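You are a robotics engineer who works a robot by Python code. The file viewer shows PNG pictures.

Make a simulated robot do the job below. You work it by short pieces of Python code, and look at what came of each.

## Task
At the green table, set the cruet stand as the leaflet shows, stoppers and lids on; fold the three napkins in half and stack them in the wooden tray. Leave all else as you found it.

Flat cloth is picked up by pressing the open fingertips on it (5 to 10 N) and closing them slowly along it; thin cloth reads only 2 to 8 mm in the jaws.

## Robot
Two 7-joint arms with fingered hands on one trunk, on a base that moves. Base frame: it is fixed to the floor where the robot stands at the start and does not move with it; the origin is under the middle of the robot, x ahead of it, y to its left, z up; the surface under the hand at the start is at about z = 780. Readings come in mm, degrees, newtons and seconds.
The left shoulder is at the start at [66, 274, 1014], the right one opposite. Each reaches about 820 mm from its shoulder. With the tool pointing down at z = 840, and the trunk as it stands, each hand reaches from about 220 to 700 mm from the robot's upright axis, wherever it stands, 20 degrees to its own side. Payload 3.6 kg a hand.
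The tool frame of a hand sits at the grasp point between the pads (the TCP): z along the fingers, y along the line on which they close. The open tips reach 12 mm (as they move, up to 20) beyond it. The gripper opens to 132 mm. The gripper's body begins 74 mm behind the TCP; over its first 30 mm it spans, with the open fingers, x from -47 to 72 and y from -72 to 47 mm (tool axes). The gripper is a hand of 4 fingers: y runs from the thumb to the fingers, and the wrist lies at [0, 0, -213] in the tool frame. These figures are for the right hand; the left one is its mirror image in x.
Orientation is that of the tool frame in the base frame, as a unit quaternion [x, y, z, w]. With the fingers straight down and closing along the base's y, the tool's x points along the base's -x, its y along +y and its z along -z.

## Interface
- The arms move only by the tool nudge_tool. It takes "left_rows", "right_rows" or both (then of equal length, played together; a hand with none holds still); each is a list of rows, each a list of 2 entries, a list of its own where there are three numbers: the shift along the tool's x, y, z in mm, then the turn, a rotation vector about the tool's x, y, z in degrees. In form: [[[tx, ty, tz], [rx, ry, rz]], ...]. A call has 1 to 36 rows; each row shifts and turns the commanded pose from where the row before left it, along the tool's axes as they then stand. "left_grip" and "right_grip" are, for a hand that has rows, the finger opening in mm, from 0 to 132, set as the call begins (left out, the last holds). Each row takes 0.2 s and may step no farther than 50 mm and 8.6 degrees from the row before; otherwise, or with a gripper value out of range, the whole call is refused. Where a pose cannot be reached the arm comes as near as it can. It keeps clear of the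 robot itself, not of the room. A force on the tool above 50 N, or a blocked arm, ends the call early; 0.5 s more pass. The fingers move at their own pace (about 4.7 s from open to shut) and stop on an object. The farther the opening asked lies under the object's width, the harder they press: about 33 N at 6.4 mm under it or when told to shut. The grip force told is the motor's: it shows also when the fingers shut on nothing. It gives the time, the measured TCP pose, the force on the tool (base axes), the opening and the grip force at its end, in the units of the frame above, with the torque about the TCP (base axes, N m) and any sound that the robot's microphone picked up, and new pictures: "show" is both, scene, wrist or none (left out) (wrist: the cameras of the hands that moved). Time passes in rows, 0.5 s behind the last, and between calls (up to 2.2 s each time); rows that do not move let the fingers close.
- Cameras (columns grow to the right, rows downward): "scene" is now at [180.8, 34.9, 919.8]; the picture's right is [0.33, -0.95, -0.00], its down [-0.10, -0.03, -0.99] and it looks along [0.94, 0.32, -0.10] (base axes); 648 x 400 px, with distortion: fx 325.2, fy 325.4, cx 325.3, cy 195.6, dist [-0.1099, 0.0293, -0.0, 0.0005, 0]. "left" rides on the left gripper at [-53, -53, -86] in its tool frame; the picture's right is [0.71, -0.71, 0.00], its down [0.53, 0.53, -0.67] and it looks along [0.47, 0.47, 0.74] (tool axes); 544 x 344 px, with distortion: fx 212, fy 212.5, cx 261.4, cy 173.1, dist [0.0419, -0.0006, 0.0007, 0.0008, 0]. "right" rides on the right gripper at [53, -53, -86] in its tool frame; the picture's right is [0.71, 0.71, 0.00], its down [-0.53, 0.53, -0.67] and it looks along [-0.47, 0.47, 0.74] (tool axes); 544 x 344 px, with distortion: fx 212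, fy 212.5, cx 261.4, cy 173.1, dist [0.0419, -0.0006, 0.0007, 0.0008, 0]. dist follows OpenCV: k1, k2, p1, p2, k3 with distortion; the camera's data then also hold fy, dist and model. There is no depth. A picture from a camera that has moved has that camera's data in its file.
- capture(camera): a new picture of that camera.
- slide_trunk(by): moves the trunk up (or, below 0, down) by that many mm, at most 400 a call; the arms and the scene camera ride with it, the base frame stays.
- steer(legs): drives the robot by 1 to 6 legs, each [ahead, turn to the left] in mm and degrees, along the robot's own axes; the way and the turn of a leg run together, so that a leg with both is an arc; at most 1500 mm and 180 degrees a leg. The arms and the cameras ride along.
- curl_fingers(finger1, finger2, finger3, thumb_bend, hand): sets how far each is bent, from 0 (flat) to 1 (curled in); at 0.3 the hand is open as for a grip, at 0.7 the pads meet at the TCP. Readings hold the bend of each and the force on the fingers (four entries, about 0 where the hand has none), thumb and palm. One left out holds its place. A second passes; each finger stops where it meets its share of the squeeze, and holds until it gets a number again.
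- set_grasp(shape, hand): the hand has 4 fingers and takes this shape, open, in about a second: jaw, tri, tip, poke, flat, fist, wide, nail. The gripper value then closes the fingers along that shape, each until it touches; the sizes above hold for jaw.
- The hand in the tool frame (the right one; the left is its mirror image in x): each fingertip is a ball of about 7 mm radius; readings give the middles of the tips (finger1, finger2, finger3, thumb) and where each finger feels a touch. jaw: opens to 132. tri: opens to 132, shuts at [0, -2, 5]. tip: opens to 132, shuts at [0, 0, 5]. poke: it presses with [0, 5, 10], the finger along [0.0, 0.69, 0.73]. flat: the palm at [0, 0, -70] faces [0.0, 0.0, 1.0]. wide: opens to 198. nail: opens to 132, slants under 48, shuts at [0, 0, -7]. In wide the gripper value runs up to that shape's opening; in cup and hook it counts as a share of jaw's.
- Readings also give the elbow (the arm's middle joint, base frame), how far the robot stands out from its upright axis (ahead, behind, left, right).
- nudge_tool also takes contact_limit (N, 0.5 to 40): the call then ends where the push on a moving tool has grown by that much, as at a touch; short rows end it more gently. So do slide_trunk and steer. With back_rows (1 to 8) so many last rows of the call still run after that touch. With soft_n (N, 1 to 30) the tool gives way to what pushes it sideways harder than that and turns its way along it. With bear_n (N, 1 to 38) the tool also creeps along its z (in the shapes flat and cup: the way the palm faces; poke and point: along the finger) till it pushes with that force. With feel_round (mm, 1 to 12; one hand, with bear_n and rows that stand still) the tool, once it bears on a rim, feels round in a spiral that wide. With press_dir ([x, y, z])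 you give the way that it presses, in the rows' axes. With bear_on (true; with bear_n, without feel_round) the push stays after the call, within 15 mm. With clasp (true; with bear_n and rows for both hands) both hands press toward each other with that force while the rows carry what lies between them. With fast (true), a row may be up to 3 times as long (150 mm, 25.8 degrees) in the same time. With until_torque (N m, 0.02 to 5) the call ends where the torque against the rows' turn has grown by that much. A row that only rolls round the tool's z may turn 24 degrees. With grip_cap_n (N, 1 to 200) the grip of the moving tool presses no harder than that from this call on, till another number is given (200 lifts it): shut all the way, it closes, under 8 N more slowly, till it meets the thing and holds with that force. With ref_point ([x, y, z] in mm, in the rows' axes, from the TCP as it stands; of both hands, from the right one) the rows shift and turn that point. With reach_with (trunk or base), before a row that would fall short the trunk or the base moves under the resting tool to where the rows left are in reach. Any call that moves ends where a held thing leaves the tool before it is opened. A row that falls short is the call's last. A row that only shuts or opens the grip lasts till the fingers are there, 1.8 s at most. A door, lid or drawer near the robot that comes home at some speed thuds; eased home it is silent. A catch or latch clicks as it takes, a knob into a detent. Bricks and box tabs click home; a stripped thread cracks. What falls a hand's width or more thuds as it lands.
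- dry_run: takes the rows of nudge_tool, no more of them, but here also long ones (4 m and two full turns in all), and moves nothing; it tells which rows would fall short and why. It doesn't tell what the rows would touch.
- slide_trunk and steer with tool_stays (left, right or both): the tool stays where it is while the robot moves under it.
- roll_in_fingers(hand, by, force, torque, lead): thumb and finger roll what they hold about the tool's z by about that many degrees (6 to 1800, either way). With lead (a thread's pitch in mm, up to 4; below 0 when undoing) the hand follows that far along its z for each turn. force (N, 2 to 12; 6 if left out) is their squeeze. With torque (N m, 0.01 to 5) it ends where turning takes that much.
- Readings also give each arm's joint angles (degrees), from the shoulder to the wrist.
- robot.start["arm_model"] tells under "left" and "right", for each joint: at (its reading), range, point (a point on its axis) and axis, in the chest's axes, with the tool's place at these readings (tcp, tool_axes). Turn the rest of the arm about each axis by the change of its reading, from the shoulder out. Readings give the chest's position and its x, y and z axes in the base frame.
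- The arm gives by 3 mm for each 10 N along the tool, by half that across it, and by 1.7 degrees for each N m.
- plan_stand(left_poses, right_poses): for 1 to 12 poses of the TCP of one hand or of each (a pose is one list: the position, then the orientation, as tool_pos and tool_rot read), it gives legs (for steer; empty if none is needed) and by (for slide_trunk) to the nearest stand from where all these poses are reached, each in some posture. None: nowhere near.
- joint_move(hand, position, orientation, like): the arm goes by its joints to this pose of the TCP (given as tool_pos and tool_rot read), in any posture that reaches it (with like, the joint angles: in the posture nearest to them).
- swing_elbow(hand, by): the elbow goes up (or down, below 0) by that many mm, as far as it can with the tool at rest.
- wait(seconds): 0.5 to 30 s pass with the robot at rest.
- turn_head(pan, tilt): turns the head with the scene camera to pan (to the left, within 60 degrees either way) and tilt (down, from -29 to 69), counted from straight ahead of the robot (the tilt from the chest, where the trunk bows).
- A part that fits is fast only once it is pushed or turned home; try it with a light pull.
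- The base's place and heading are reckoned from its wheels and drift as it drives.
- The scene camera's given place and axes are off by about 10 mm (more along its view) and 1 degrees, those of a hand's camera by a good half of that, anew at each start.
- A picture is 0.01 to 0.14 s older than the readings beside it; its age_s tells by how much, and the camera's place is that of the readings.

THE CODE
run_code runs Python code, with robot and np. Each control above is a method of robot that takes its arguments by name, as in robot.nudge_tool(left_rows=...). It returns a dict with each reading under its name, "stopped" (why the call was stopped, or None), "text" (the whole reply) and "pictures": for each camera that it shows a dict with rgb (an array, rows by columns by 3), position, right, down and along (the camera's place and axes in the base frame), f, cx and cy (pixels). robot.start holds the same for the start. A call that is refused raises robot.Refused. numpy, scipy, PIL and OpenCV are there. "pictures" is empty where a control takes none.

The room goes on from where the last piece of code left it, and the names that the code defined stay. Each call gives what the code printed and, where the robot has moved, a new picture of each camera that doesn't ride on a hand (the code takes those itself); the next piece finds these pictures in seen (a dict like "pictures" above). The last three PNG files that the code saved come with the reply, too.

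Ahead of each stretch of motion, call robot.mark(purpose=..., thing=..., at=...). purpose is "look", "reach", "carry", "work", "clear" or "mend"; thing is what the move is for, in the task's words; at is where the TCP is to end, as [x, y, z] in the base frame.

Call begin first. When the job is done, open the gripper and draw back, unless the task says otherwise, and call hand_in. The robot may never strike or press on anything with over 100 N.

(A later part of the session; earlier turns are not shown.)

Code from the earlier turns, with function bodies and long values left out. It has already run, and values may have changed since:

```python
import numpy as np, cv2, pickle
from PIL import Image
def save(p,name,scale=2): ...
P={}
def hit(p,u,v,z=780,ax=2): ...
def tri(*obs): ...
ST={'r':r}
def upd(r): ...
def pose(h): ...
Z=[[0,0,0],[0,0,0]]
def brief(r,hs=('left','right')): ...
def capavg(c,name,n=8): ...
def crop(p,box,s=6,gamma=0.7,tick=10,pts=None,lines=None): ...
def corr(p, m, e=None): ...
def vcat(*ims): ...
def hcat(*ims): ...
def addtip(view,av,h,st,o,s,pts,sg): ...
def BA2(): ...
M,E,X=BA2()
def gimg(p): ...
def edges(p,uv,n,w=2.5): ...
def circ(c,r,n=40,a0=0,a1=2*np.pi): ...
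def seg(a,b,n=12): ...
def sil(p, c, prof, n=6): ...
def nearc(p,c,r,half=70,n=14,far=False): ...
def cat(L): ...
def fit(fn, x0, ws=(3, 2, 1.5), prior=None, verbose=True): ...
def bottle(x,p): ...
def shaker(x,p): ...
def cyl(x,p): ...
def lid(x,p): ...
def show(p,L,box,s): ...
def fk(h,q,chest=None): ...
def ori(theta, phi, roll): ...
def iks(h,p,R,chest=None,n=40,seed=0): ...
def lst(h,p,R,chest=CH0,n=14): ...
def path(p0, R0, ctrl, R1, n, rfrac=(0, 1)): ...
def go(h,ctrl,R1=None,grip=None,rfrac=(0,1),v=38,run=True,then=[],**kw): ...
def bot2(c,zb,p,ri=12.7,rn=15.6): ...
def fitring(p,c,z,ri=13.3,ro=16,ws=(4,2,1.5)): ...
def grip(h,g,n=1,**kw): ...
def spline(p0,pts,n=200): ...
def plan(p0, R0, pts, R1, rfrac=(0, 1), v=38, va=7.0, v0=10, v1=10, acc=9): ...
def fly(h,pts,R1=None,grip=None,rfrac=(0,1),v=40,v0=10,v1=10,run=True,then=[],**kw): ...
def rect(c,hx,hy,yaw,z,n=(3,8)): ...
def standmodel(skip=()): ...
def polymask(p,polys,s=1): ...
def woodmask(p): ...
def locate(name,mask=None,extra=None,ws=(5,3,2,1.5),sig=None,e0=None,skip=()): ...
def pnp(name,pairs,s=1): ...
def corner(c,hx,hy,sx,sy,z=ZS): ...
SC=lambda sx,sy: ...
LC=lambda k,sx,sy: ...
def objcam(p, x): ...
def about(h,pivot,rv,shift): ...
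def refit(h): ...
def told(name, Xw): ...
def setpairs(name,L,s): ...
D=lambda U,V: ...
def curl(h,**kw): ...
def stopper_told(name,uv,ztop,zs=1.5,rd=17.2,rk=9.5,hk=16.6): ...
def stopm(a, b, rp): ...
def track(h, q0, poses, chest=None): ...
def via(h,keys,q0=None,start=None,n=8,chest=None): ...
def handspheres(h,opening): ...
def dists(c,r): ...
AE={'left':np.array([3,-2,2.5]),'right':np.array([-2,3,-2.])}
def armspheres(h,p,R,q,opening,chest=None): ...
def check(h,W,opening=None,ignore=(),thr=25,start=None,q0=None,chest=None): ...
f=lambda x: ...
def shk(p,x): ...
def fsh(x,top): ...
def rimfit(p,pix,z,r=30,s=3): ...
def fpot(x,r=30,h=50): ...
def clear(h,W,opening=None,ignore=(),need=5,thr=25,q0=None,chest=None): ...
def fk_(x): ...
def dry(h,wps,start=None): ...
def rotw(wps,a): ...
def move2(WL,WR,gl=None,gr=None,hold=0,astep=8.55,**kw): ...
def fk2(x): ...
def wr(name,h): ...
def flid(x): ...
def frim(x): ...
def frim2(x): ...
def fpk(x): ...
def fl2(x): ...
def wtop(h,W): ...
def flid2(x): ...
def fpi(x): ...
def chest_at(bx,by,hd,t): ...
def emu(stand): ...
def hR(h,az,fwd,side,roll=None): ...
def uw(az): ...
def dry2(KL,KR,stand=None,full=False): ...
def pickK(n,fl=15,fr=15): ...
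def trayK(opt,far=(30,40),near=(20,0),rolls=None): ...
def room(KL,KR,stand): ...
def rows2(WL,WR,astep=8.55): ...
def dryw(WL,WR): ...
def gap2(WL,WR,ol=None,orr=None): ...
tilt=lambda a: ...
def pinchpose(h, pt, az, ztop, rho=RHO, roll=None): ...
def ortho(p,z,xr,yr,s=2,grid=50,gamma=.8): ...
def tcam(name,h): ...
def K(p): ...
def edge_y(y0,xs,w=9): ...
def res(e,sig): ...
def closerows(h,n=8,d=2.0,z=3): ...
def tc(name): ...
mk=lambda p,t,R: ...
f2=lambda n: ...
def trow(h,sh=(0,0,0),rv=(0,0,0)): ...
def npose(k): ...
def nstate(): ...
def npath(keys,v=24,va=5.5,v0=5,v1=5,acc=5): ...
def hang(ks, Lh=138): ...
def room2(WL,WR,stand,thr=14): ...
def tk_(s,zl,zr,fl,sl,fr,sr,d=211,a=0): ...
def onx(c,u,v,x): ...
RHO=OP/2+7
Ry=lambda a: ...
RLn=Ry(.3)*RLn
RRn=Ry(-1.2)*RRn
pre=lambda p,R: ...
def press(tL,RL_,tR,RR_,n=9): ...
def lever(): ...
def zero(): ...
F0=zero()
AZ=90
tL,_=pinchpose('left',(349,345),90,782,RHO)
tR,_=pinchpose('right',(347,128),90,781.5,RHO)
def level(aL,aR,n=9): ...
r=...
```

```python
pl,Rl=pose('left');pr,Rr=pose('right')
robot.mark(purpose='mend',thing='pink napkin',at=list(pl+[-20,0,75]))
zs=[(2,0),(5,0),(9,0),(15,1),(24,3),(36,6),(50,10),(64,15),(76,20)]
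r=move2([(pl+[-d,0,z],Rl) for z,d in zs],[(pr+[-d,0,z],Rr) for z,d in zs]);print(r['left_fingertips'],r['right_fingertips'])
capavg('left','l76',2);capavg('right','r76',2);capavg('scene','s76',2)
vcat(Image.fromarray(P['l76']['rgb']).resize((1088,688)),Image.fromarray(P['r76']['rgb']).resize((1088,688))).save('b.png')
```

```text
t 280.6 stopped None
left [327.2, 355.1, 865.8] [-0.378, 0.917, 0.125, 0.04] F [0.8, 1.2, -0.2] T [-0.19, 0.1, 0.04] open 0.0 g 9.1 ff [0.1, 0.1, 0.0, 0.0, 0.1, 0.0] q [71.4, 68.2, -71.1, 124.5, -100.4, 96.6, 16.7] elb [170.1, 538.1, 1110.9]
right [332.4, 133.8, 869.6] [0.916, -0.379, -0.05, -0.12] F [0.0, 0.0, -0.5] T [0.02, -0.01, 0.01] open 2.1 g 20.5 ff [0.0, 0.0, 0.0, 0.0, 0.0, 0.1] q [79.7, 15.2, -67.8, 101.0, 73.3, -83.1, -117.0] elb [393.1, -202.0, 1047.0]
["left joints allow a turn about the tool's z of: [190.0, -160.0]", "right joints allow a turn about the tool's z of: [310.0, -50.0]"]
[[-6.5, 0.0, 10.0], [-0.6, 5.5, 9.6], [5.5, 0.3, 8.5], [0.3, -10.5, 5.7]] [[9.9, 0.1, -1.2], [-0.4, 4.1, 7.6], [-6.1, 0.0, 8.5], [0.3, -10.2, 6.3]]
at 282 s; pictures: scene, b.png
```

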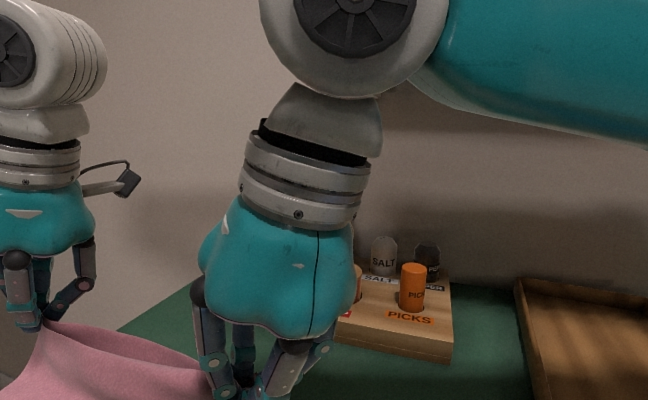

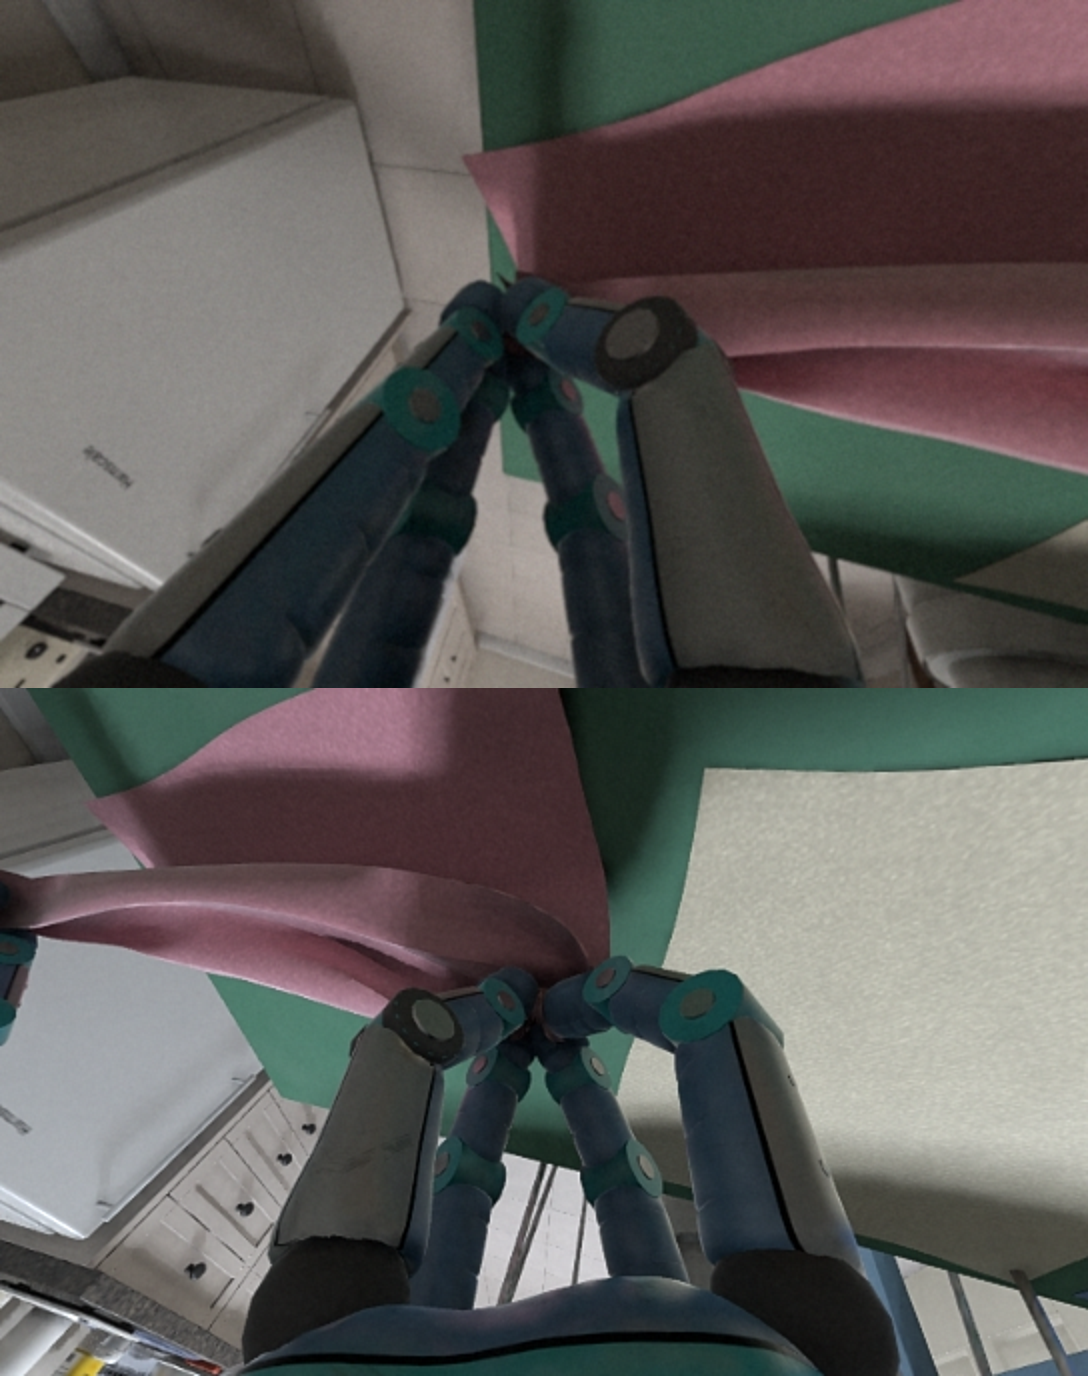

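```python
k0=nstate();print(k0.round(1));o4=list(k0[6:]);d0=k0[3]
keys=[k0,[295,250,90,d0,915,915]+o4,[262,254,90,d0,975,975]+o4]
WL,WR,ks=npath(keys,v=18)
clear('left',WL,8,need=3);clear('right',WR,8,need=3);assert dryw(WL,WR)
robot.mark(purpose='mend',thing='pink napkin',at=list(WL[-1][0]))
r=move2(WL,WR)
capavg('left','l77',2);capavg('right','r77',2)
vcat(Image.fromarray(P['l77']['rgb']).resize((1088,688)),Image.fromarray(P['r77']['rgb']).resize((1088,688))).save('b.png')
```

```text
[329.1 247.   89.4 217.8 862.5 863.5  15.    1.4  14.9   0.2]
10 rows; ikerr 0.0 q [ 81.  82. -61. 138. -80. 104.  20.] {}
10 rows; ikerr 0.0 q [  91.   12.  -58.  107.   84.  -93. -104.] {}
10 rows: every row is in reach
t 284.0 stopped None
left [259.2, 362.0, 978.2] [-0.377, 0.917, 0.125, 0.04] F [1.4, 0.6, -0.1] T [-0.11, 0.19, 0.07] open 0.0 g 9.4 ff [0.1, 0.0, 0.0, 0.0, 0.0, 0.0] q [80.4, 81.8, -59.7, 138.0, -79.7, 104.2, 19.6] elb [118.0, 556.9, 1177.1]
right [265.9, 140.6, 981.1] [0.916, -0.379, -0.05, -0.12] F [0.2, -0.3, -0.2] T [0.05, 0.02, 0.02] open 2.1 g 19.8 ff [0.0, 0.0, 0.1, 0.0, 0.1, 0.0] q [91.5, 11.5, -57.7, 107.2, 83.6, -92.9, -103.8] elb [390.0, -163.9, 1110.1]
["left joints allow a turn about the tool's z of: [190.0, -150.0]", "right joints allow a turn about the tool's z of: [280.0, -60.0]"]
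at 285 s; pictures: scene, b.png
```

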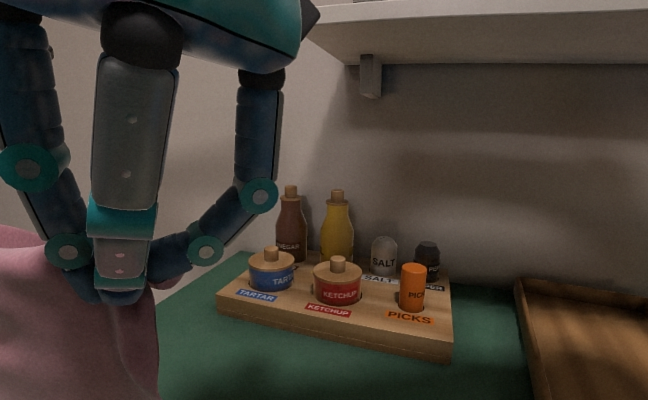

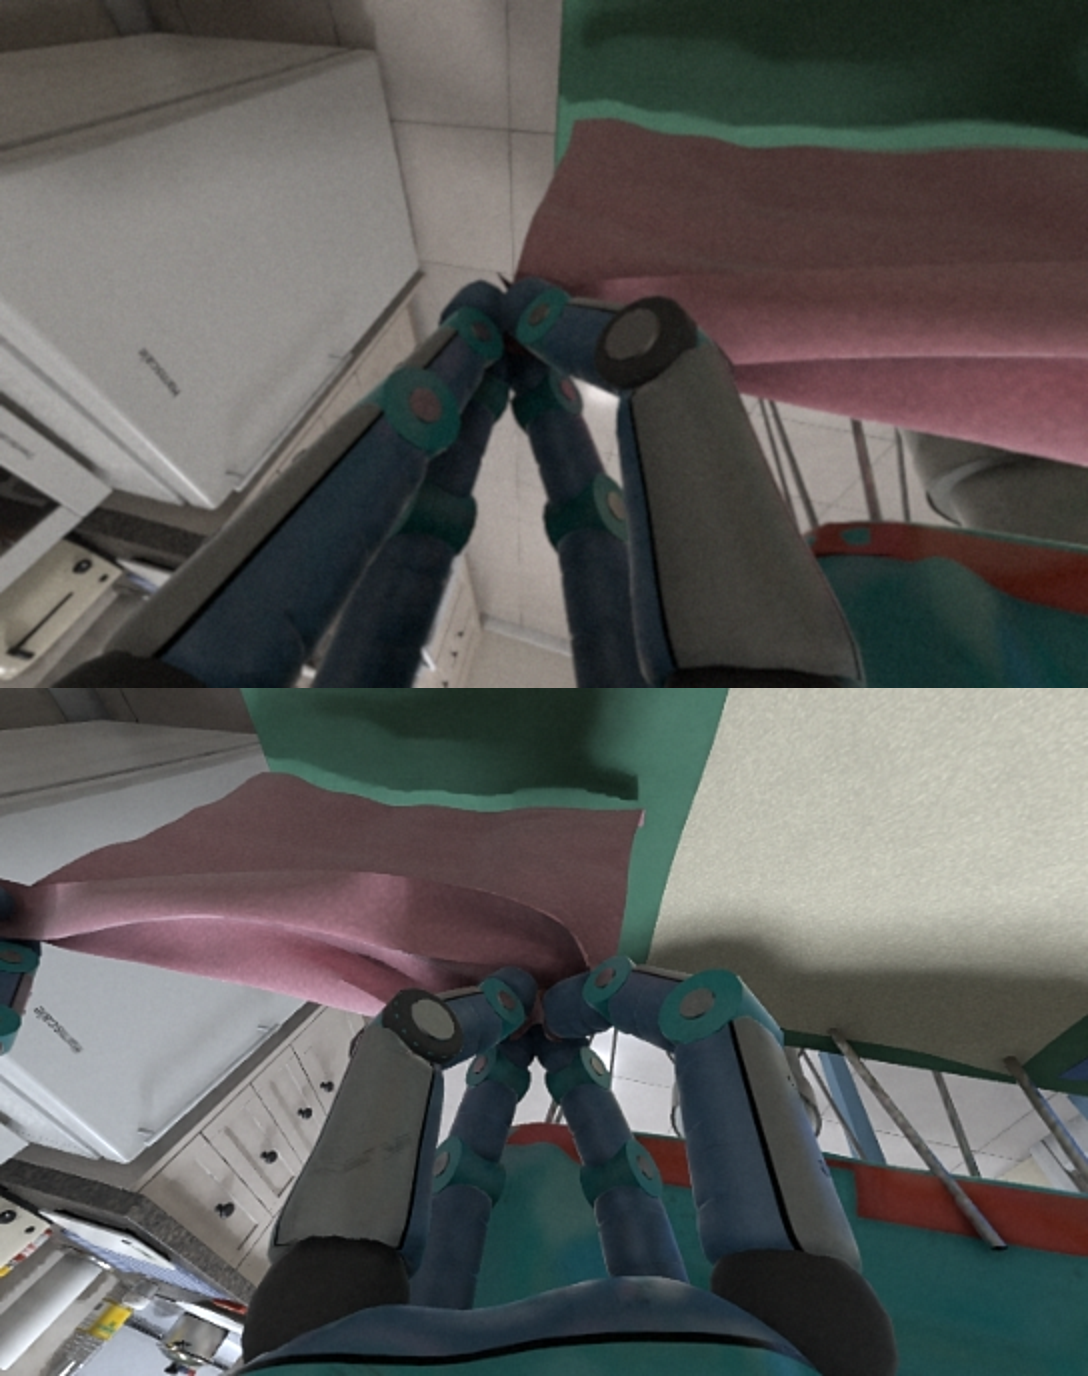

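```python
capavg('left','l77',2);capavg('right','r77',2);cr,cl=tc('r77'),tc('l77');print(nstate().round(1))
print(tri((cl,573/2,120/2),(cr,258/2,(773-688)/2)));print([onx(cr,643/2,(811-688)/2,x).tolist() for x in(257,262,267)],[onx(cl,573/2,120/2,x).tolist() for x in(257,262,267)])
vcat(crop(P['l77'],(200,30,544,230),4,gamma=.6),crop(P['r77'],(0,20,380,200),4,gamma=.6)).save('a.png')
```

```text
[261.9 253.9  89.7 217.9 974.9 975.   15.    1.3  14.9   0.1]
(array([271.39, 371.74, 810.49]), [array([ 0.5, -4. ]), array([0.6, 3.3])])
[[257.0, 132.0, 753.0], [262.0, 131.0, 772.0], [267.0, 131.0, 792.0]] [[257.0, 378.0, 771.0], [262.0, 375.0, 790.0], [267.0, 372.0, 808.0]]
at 285 s; pictures: a.png
```

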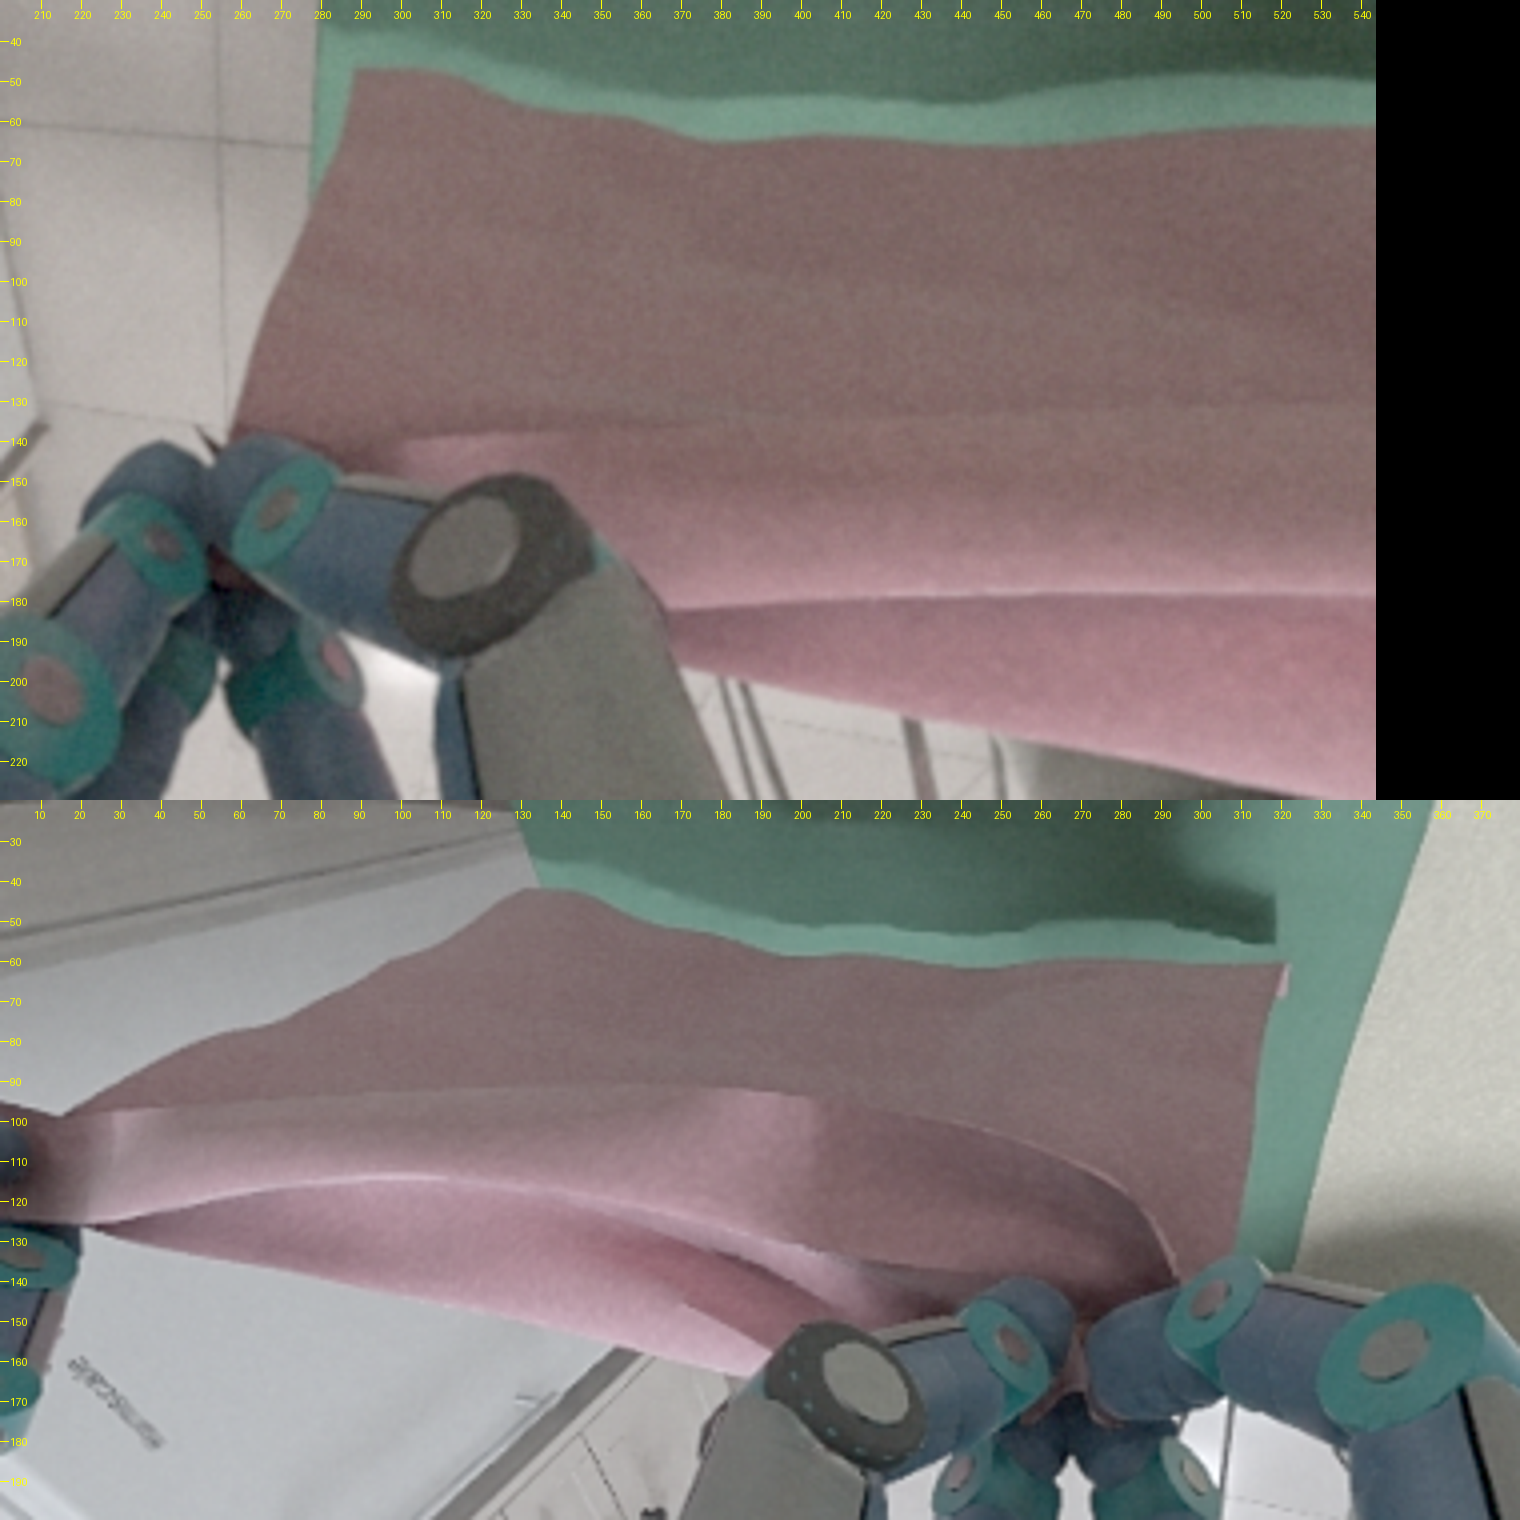

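```python
k0=nstate();o4=[15,0,15,0];d0=k0[3]
keys=[k0,[274,253,89.5,d0,966,968]+o4,[300,252,89,d0,936,942]+o4,[352,251,88.5,d0,880,884]+o4,[402,250,88,d0,826,828]+o4,[426,250,87.5,d0,803,803]+o4,[432,250,87.5,d0,795,795]+o4]
WL,WR,ks=npath(keys,v=17,v0=6,v1=4)
clear('left',WL,8,need=3);clear('right',WR,8,need=3);assert dryw(WL,WR)
check('right',[(WR[-1][0]+[16,16,-1],WR[-1][1])],56)
robot.mark(purpose='mend',thing='pink napkin',at=list(WL[-1][0]))
r=move2(WL,WR);F0=zero();AZ=87.5
r=upd(robot.nudge_tool(left_rows=[Z]*5,right_rows=[Z]*5,bear_n=5));brief(r);lever()
capavg('left','l78',2);capavg('right','r78',2);capavg('scene','s78',2)
vcat(Image.fromarray(P['l78']['rgb']).resize((1088,688)),Image.fromarray(P['r78']['rgb']).resize((1088,688))).save('b.png')
hcat(ortho(tc('l78'),781,(220,500),(80,420),2.4),ortho(tc('r78'),781,(220,500),(80,420),2.4)).save('a.png')
```

```text
17 rows; ikerr 0.0 q [  70.   53.  -75.   97. -109.   89.    2.] {'table': (8.4, 'finger', 16)}
17 rows; ikerr 0.0 q [  75.   14.  -70.   79.   72.  -74. -136.] {'table': (8.4, 'finger', 16)}
17 rows: every row is in reach
1 rows; ikerr 0.0 q [  77.   11.  -70.   71.   74.  -73. -140.] {'table': (3.0, 'finger', 0), 'stand': (16.6, 'finger', 0)}
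t 288.6 stopped None
left [433.4, 357.9, 797.2] [-0.36, 0.924, 0.117, 0.054] F [0.9, 1.1, 0.1] T [-0.17, 0.14, 0.03] open 0.0 g 9.0 ff [0.0, 0.0, 0.0, 0.0, 0.0, 0.0] q [69.8, 53.8, -74.9, 97.1, -109.4, 89.1, 1.9] elb [220.1, 494.0, 1066.1]
right [431.5, 137.1, 800.4] [0.908, -0.398, -0.049, -0.121] F [0.3, 0.0, 0.5] T [0.03, 0.09, 0.05] open 2.1 g 19.8 ff [0.1, 0.0, 0.0, 0.0, 0.0, 0.0] q [75.2, 14.0, -70.0, 79.1, 72.2, -74.5, -135.6] elb [386.0, -203.9, 1019.1]
["left joints allow a turn about the tool's z of: [170.0, -180.0]", "right joints allow a turn about the tool's z of: [280.0, -40.0]"]
t 290.2 stopped None
left [433.7, 358.6, 793.6] [-0.36, 0.924, 0.116, 0.055] F [0.2, -0.1, 5.4] T [-0.2, 0.16, 0.04] open 0.0 g 19.9 ff [0.0, 0.1, 0.0, 0.0, 0.1, 0.0] q [69.4, 53.7, -75.0, 96.8, -109.8, 88.5, 1.6] elb [219.9, 494.0, 1063.9]
right [431.2, 138.0, 799.0] [0.908, -0.399, -0.049, -0.123] F [-0.2, -1.0, 4.4] T [0.1, 0.11, 0.06] open 2.1 g 20.1 ff [0.0, 0.0, 0.1, 0.0, 0.0, 0.0] q [75.1, 13.7, -70.0, 78.7, 72.1, -74.2, -135.8] elb [386.1, -203.0, 1018.1]
["left joints allow a turn about the tool's z of: [170.0, -190.0]", "right joints allow a turn about the tool's z of: [280.0, -40.0]"]
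load off the middle toward the far tip, mm (left,right): [-1.8 -4.3]
at 290 s; pictures: scene, b.png, a.png
```

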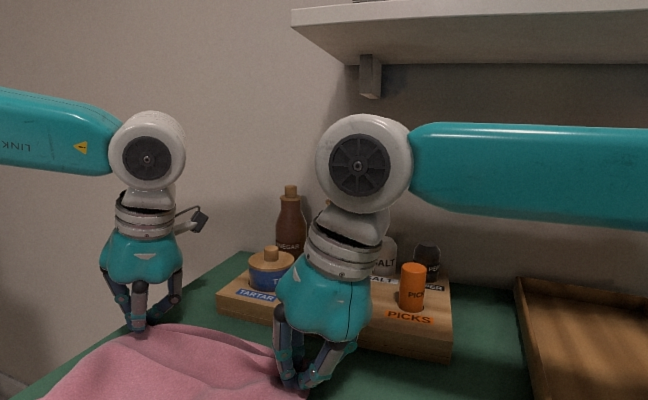

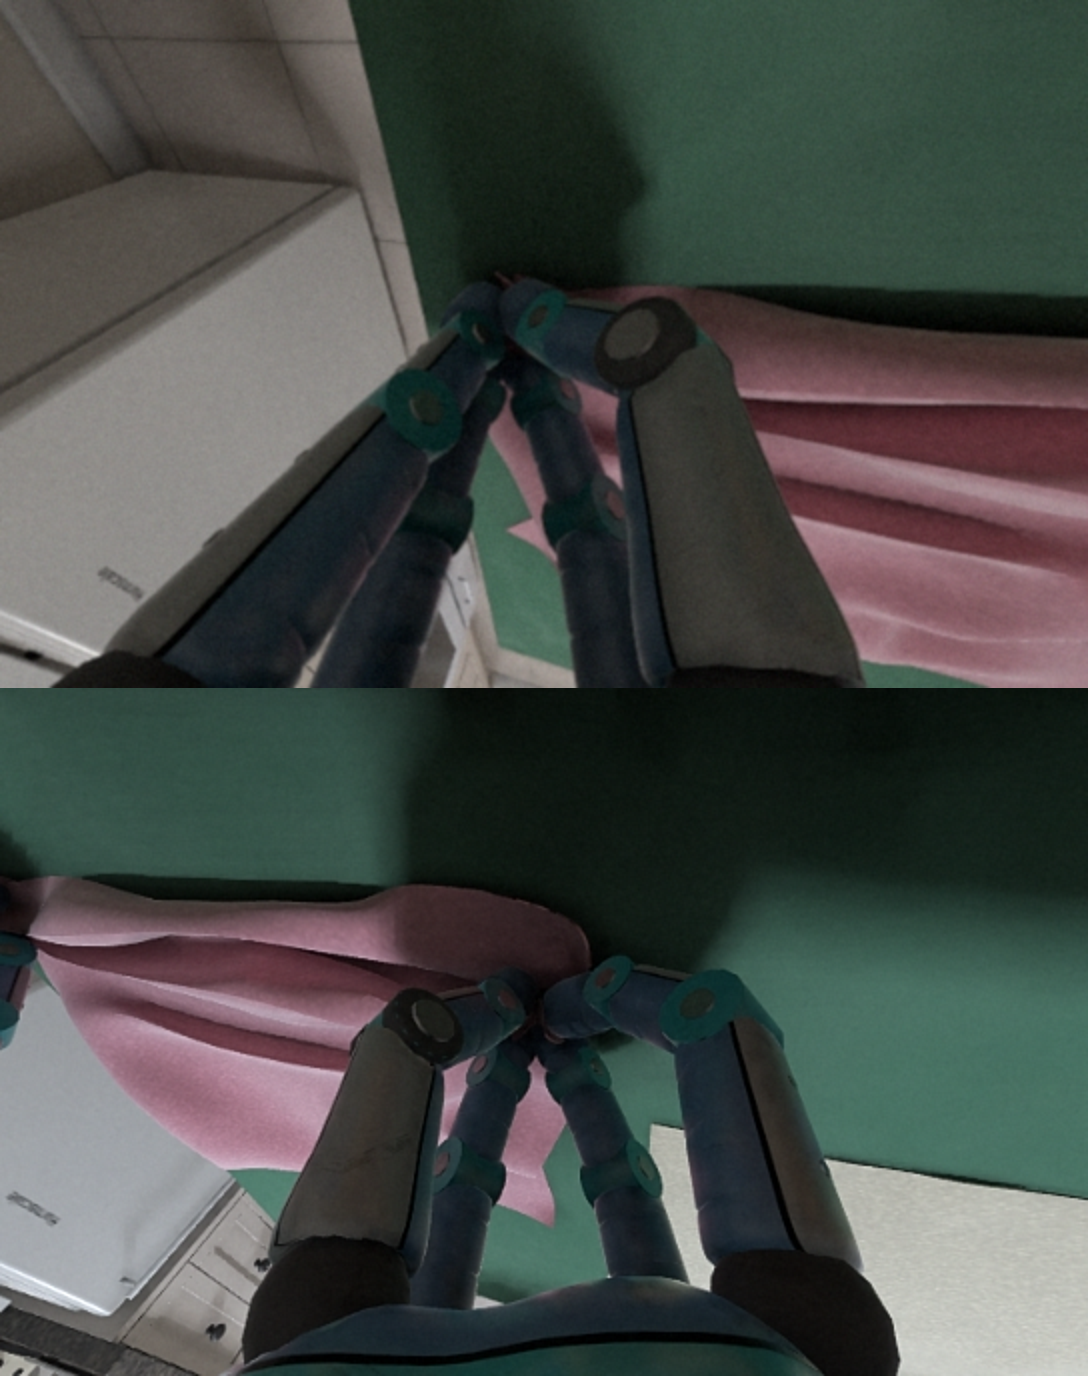

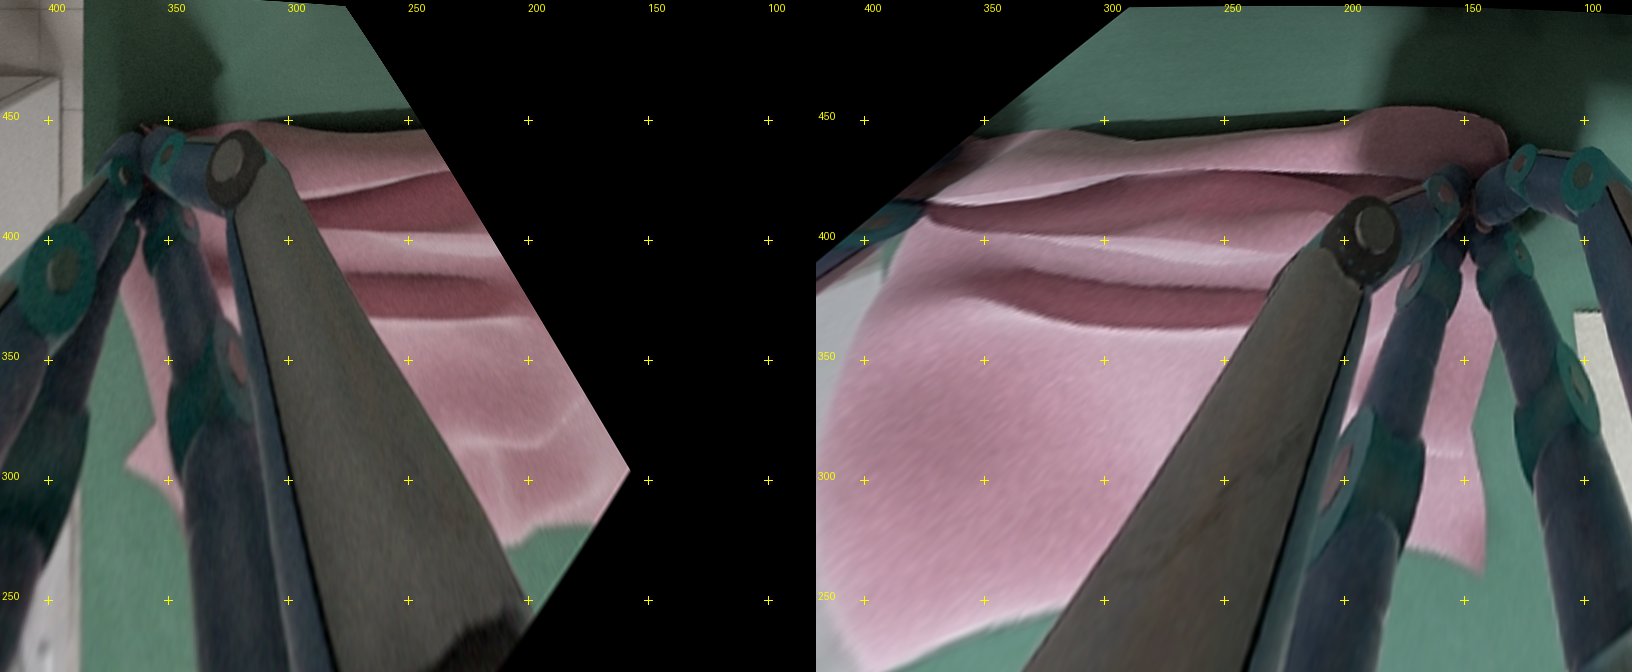

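```python
robot.mark(purpose='look',thing='pink napkin',at=list(pose('left')[0]))
r=upd(robot.turn_head(pan=32,tilt=38));capavg('scene','s79',4);save(P['s79'],'a.png',2)
```

```text
at 292 s; pictures: scene, a.png
```

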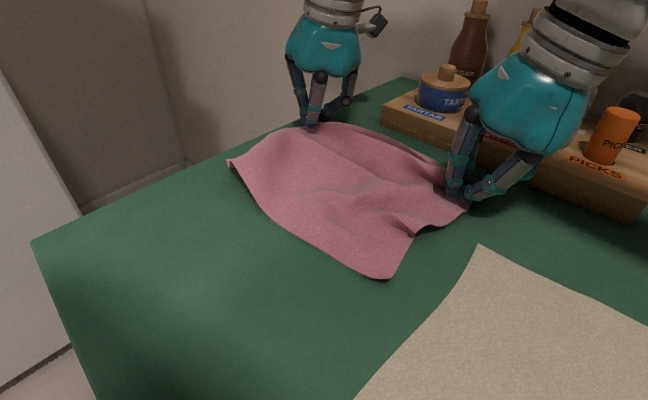

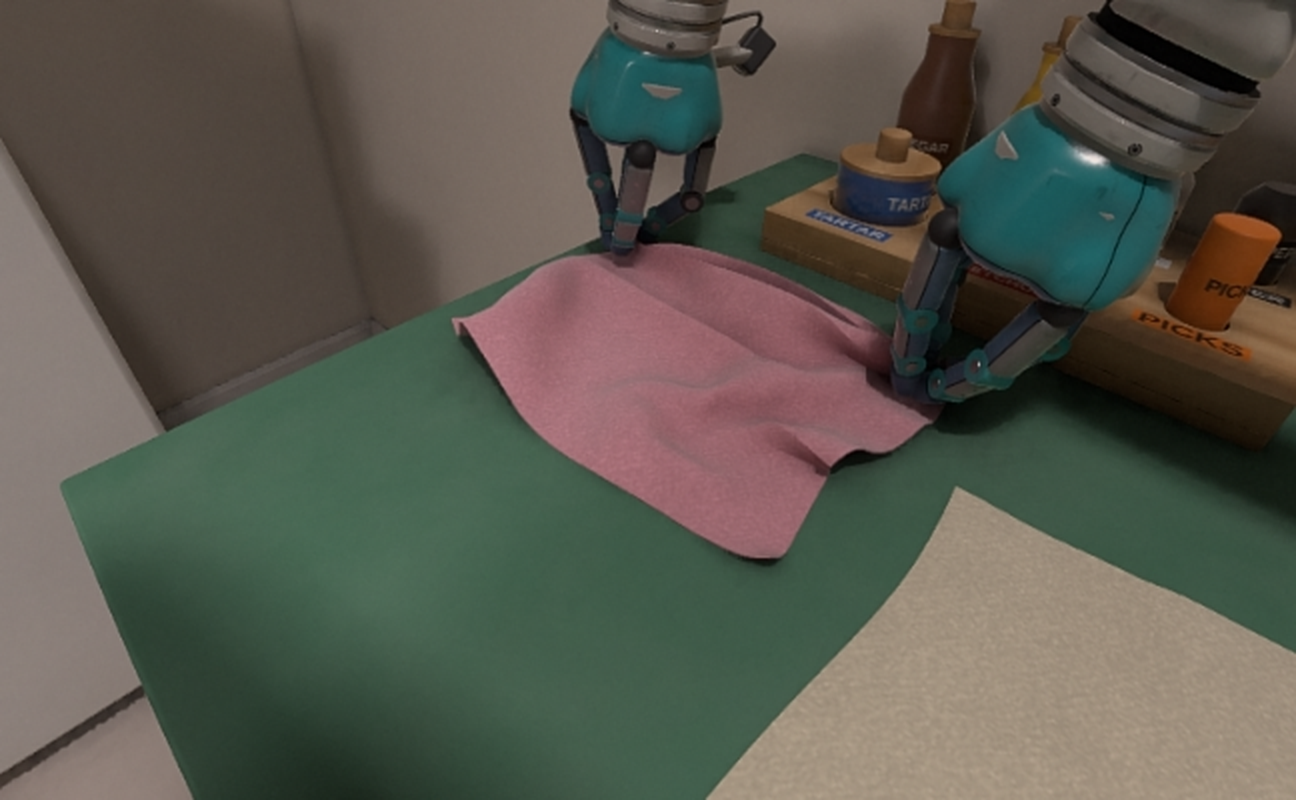

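```python
capavg('scene','s79',8)
hs=corr(P['s79'],M['scene'],E['s53'])
print(hs['position'],hit(hs,956/2,487/2,781),hit(hs,61/2,485/2,779.5),hit(hs,764/2,248/2,779.5))
crop(P['s79'],(215,105,485,295),6,gamma=.7).save('a.png');ortho(hs,781,(200,520),(80,420),3).save('b.png')
print(tri((hs,453/2,320/2),(tc('l78'),508/2,528/2)),tri((hs,780/2,556/2),(tc('r78'),553/2,(1226-688)/2)))
```

```text
[153.46  77.45 974.88] [376.95 104.8  781.  ] [114.37 383.23 779.5 ] [508.21 292.82 779.5 ]
(array([308.44, 366.77, 780.5 ]), [array([-0.3, -0.3]), array([ 0.4, -0.3])]) (array([289.07, 137.88, 792.22]), [array([-1.2, -1. ]), array([ 1.1, -0. ])])
at 292 s; pictures: a.png, b.png
```

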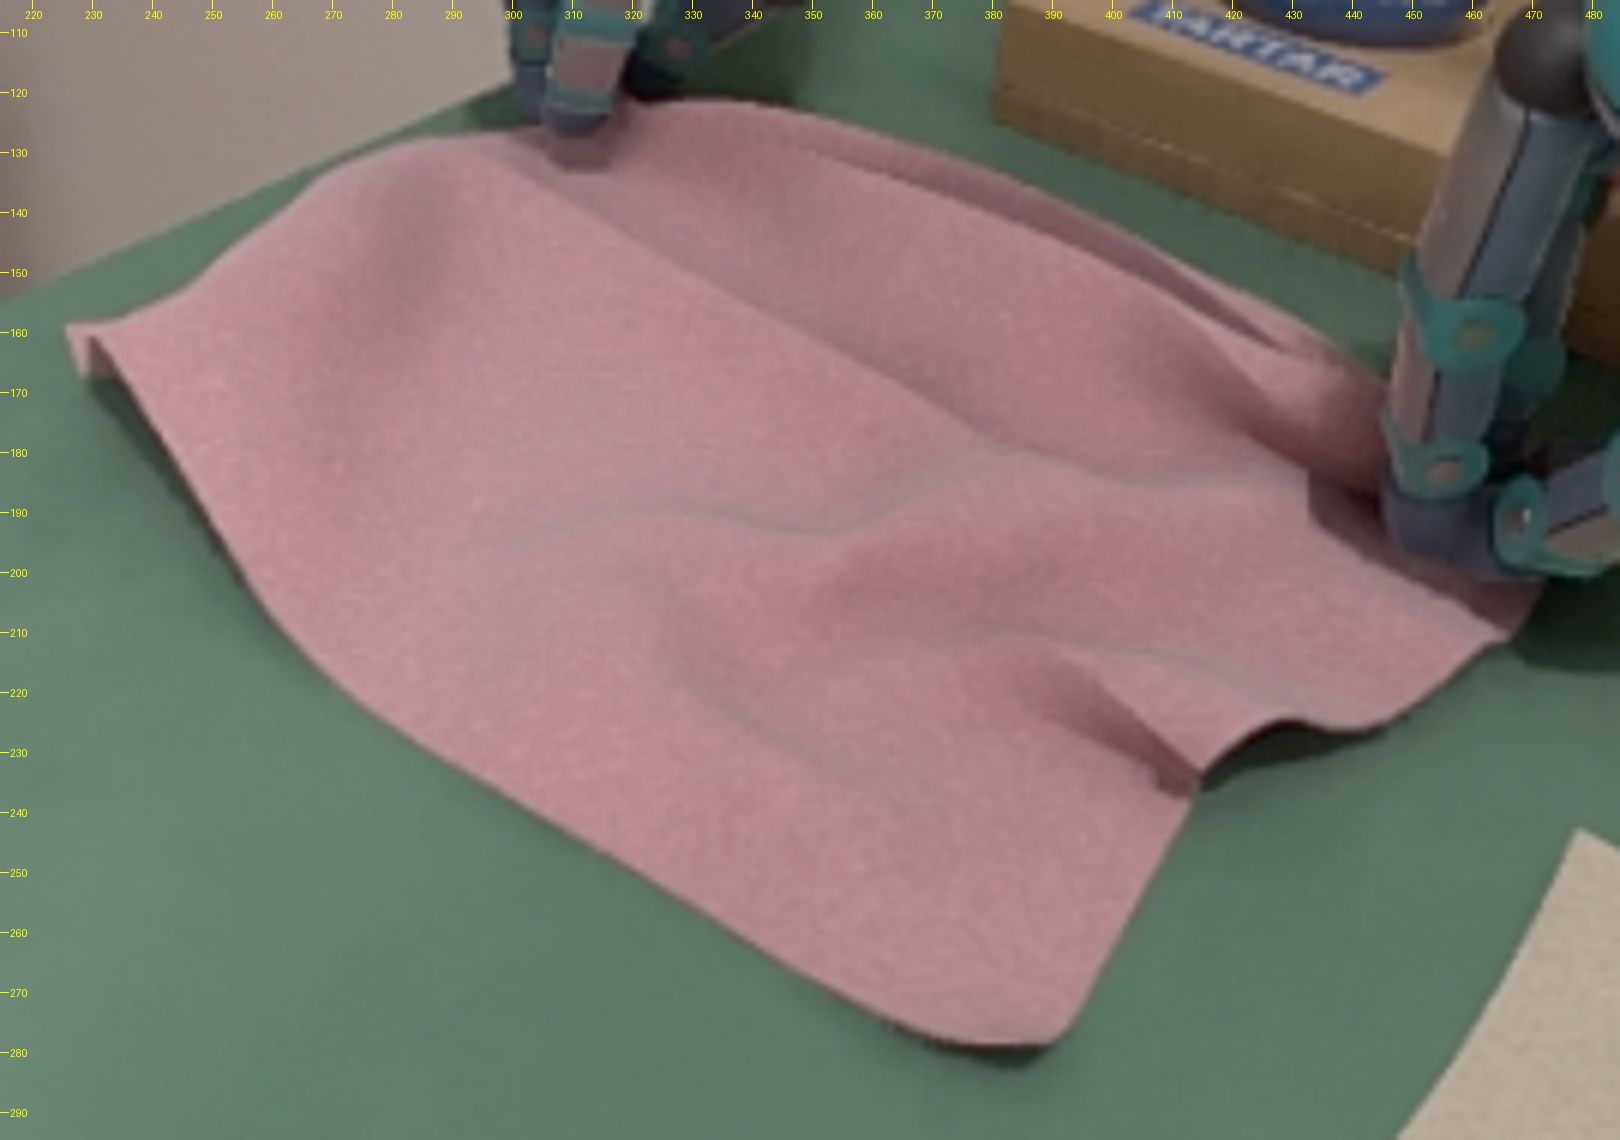

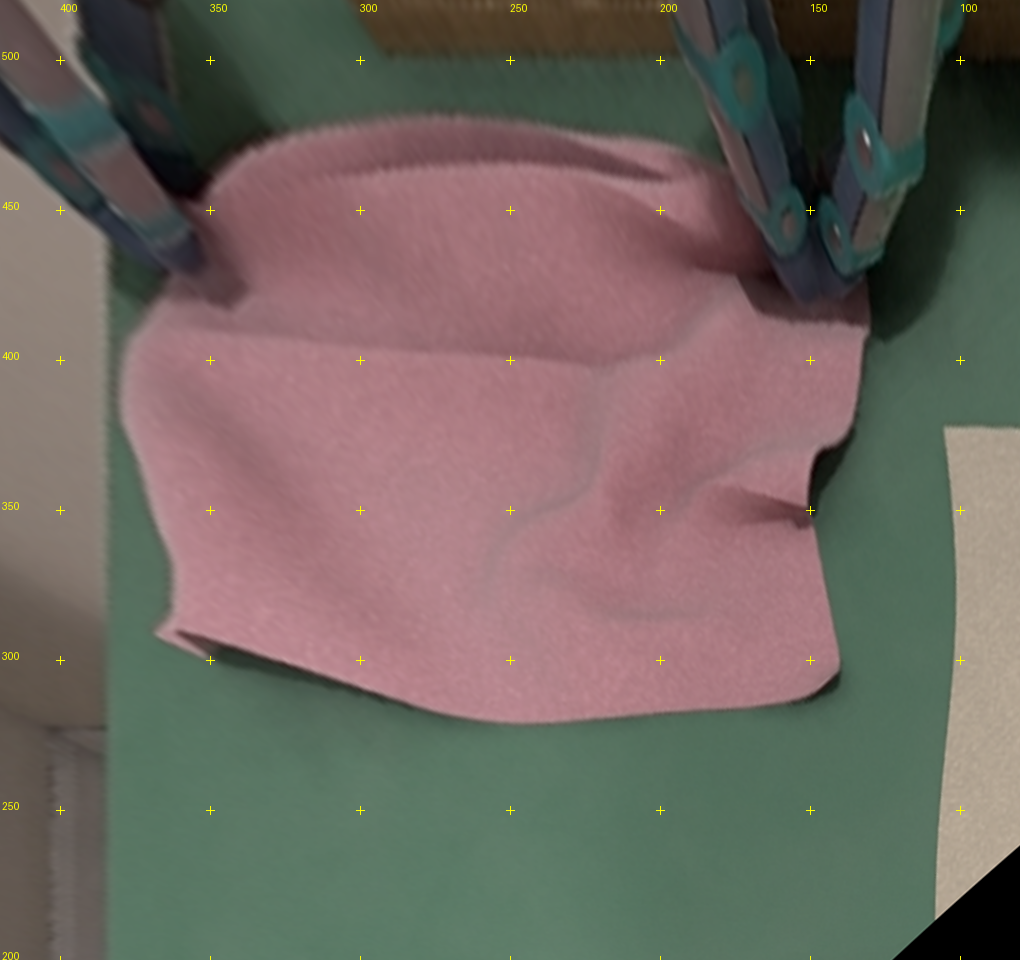

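```python
print(nstate())
print(list(P.keys())[-12:])
print(ST['r'].keys())
```

```text
[431.94 250.95  87.26 217.3  790.43 792.94  14.64  -0.4   15.14   0.35]
['r74', 'l75', 'r75', 'l76', 'r76', 's76', 'l77', 'r77', 'l78', 'r78', 's78', 's79']
dict_keys(['stopped', 'text', 't', 'left_tool_pos', 'left_tool_rot', 'left_wrist_force', 'left_torque', 'left_opening', 'left_gripper_force', 'left_shape', 'left_bend', 'left_finger forces', 'left_fingertips', 'left_joint angles', 'left_elbow', 'right_tool_pos', 'right_tool_rot', 'right_wrist_force', 'right_torque', 'right_opening', 'right_gripper_force', 'right_shape', 'right_bend', 'right_finger forces', 'right_fingertips', 'right_joint angles', 'right_elbow', 'trunk travel left (down, up)', 'robot x, y, heading', 'stands out', 'chest position', 'chest axes', 'head pan, tilt', 'pictures'])
at 292 s; pictures: none, as the robot has not moved
```

```python
capavg('scene','s80',6);capavg('left','l80',6);capavg('right','r80',6)
save(P['s80'],'s80.png',2);save(P['l80'],'l80.png',2);save(P['r80'],'r80.png',2)
print(ST['r']['text'])
```

```text
t: 291.5
left_tool_pos: [433.7, 358.7, 793.7]
left_tool_rot: [-0.36, 0.924, 0.115, 0.055]
left_wrist_force: [1.0, 0.0, 3.3]
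left_torque: [-0.19, 0.15, 0.04]
left_opening: 0.0
left_gripper_force: 20.1
left_shape: jaw
left_bend: [0.66, 0.67, 0.69, 0.68]
left_finger forces: [0.0, 0.1, 0.0, 0.1, 0.0, 0.1]
left_fingertips: [[-5.1, -0.3, 9.5], [-0.6, 5.5, 9.6], [5.5, 0.3, 8.5], [-0.1, -9.8, 5.2]]
left_joint angles: [69.4, 53.7, -75.0, 96.8, -109.7, 88.5, 1.6]
left_elbow: [220.0, 493.9, 1064.9]
right_tool_pos: [431.2, 138.1, 799.0]
right_tool_rot: [0.908, -0.399, -0.05, -0.122]
right_wrist_force: [-0.6, -1.0, 4.4]
right_torque: [0.09, 0.11, 0.06]
right_opening: 2.1
right_gripper_force: 20.5
right_shape: jaw
right_bend: [0.71, 0.7, 0.67, 0.7]
right_finger forces: [0.0, 0.0, 0.1, 0.0, 0.0, 0.0]
right_fingertips: [[9.9, 0.1, -1.2], [-0.4, 4.1, 7.6], [-6.1, 0.0, 8.5], [0.3, -10.2, 6.3]]
right_joint angles: [75.1, 13.8, -70.0, 78.7, 72.1, -74.2, -135.8]
right_elbow: [385.9, -203.0, 1019.0]
trunk travel left (down, up): [-377.0, 299.0]
robot x, y, heading: [-1.3, -8.9, 9.7]
stands out: [590.0, 250.0, 530.0, 350.0]
chest position: [10.7, -8.8, 1099.7]
chest axes: [[0.9848, 0.1668, -0.0486], [-0.167, 0.986, 0.0003], [0.048, 0.0079, 0.9988]]
head pan, tilt: [32.0, 38.0]
at 292 s; pictures: s80.png, l80.png, r80.png
```

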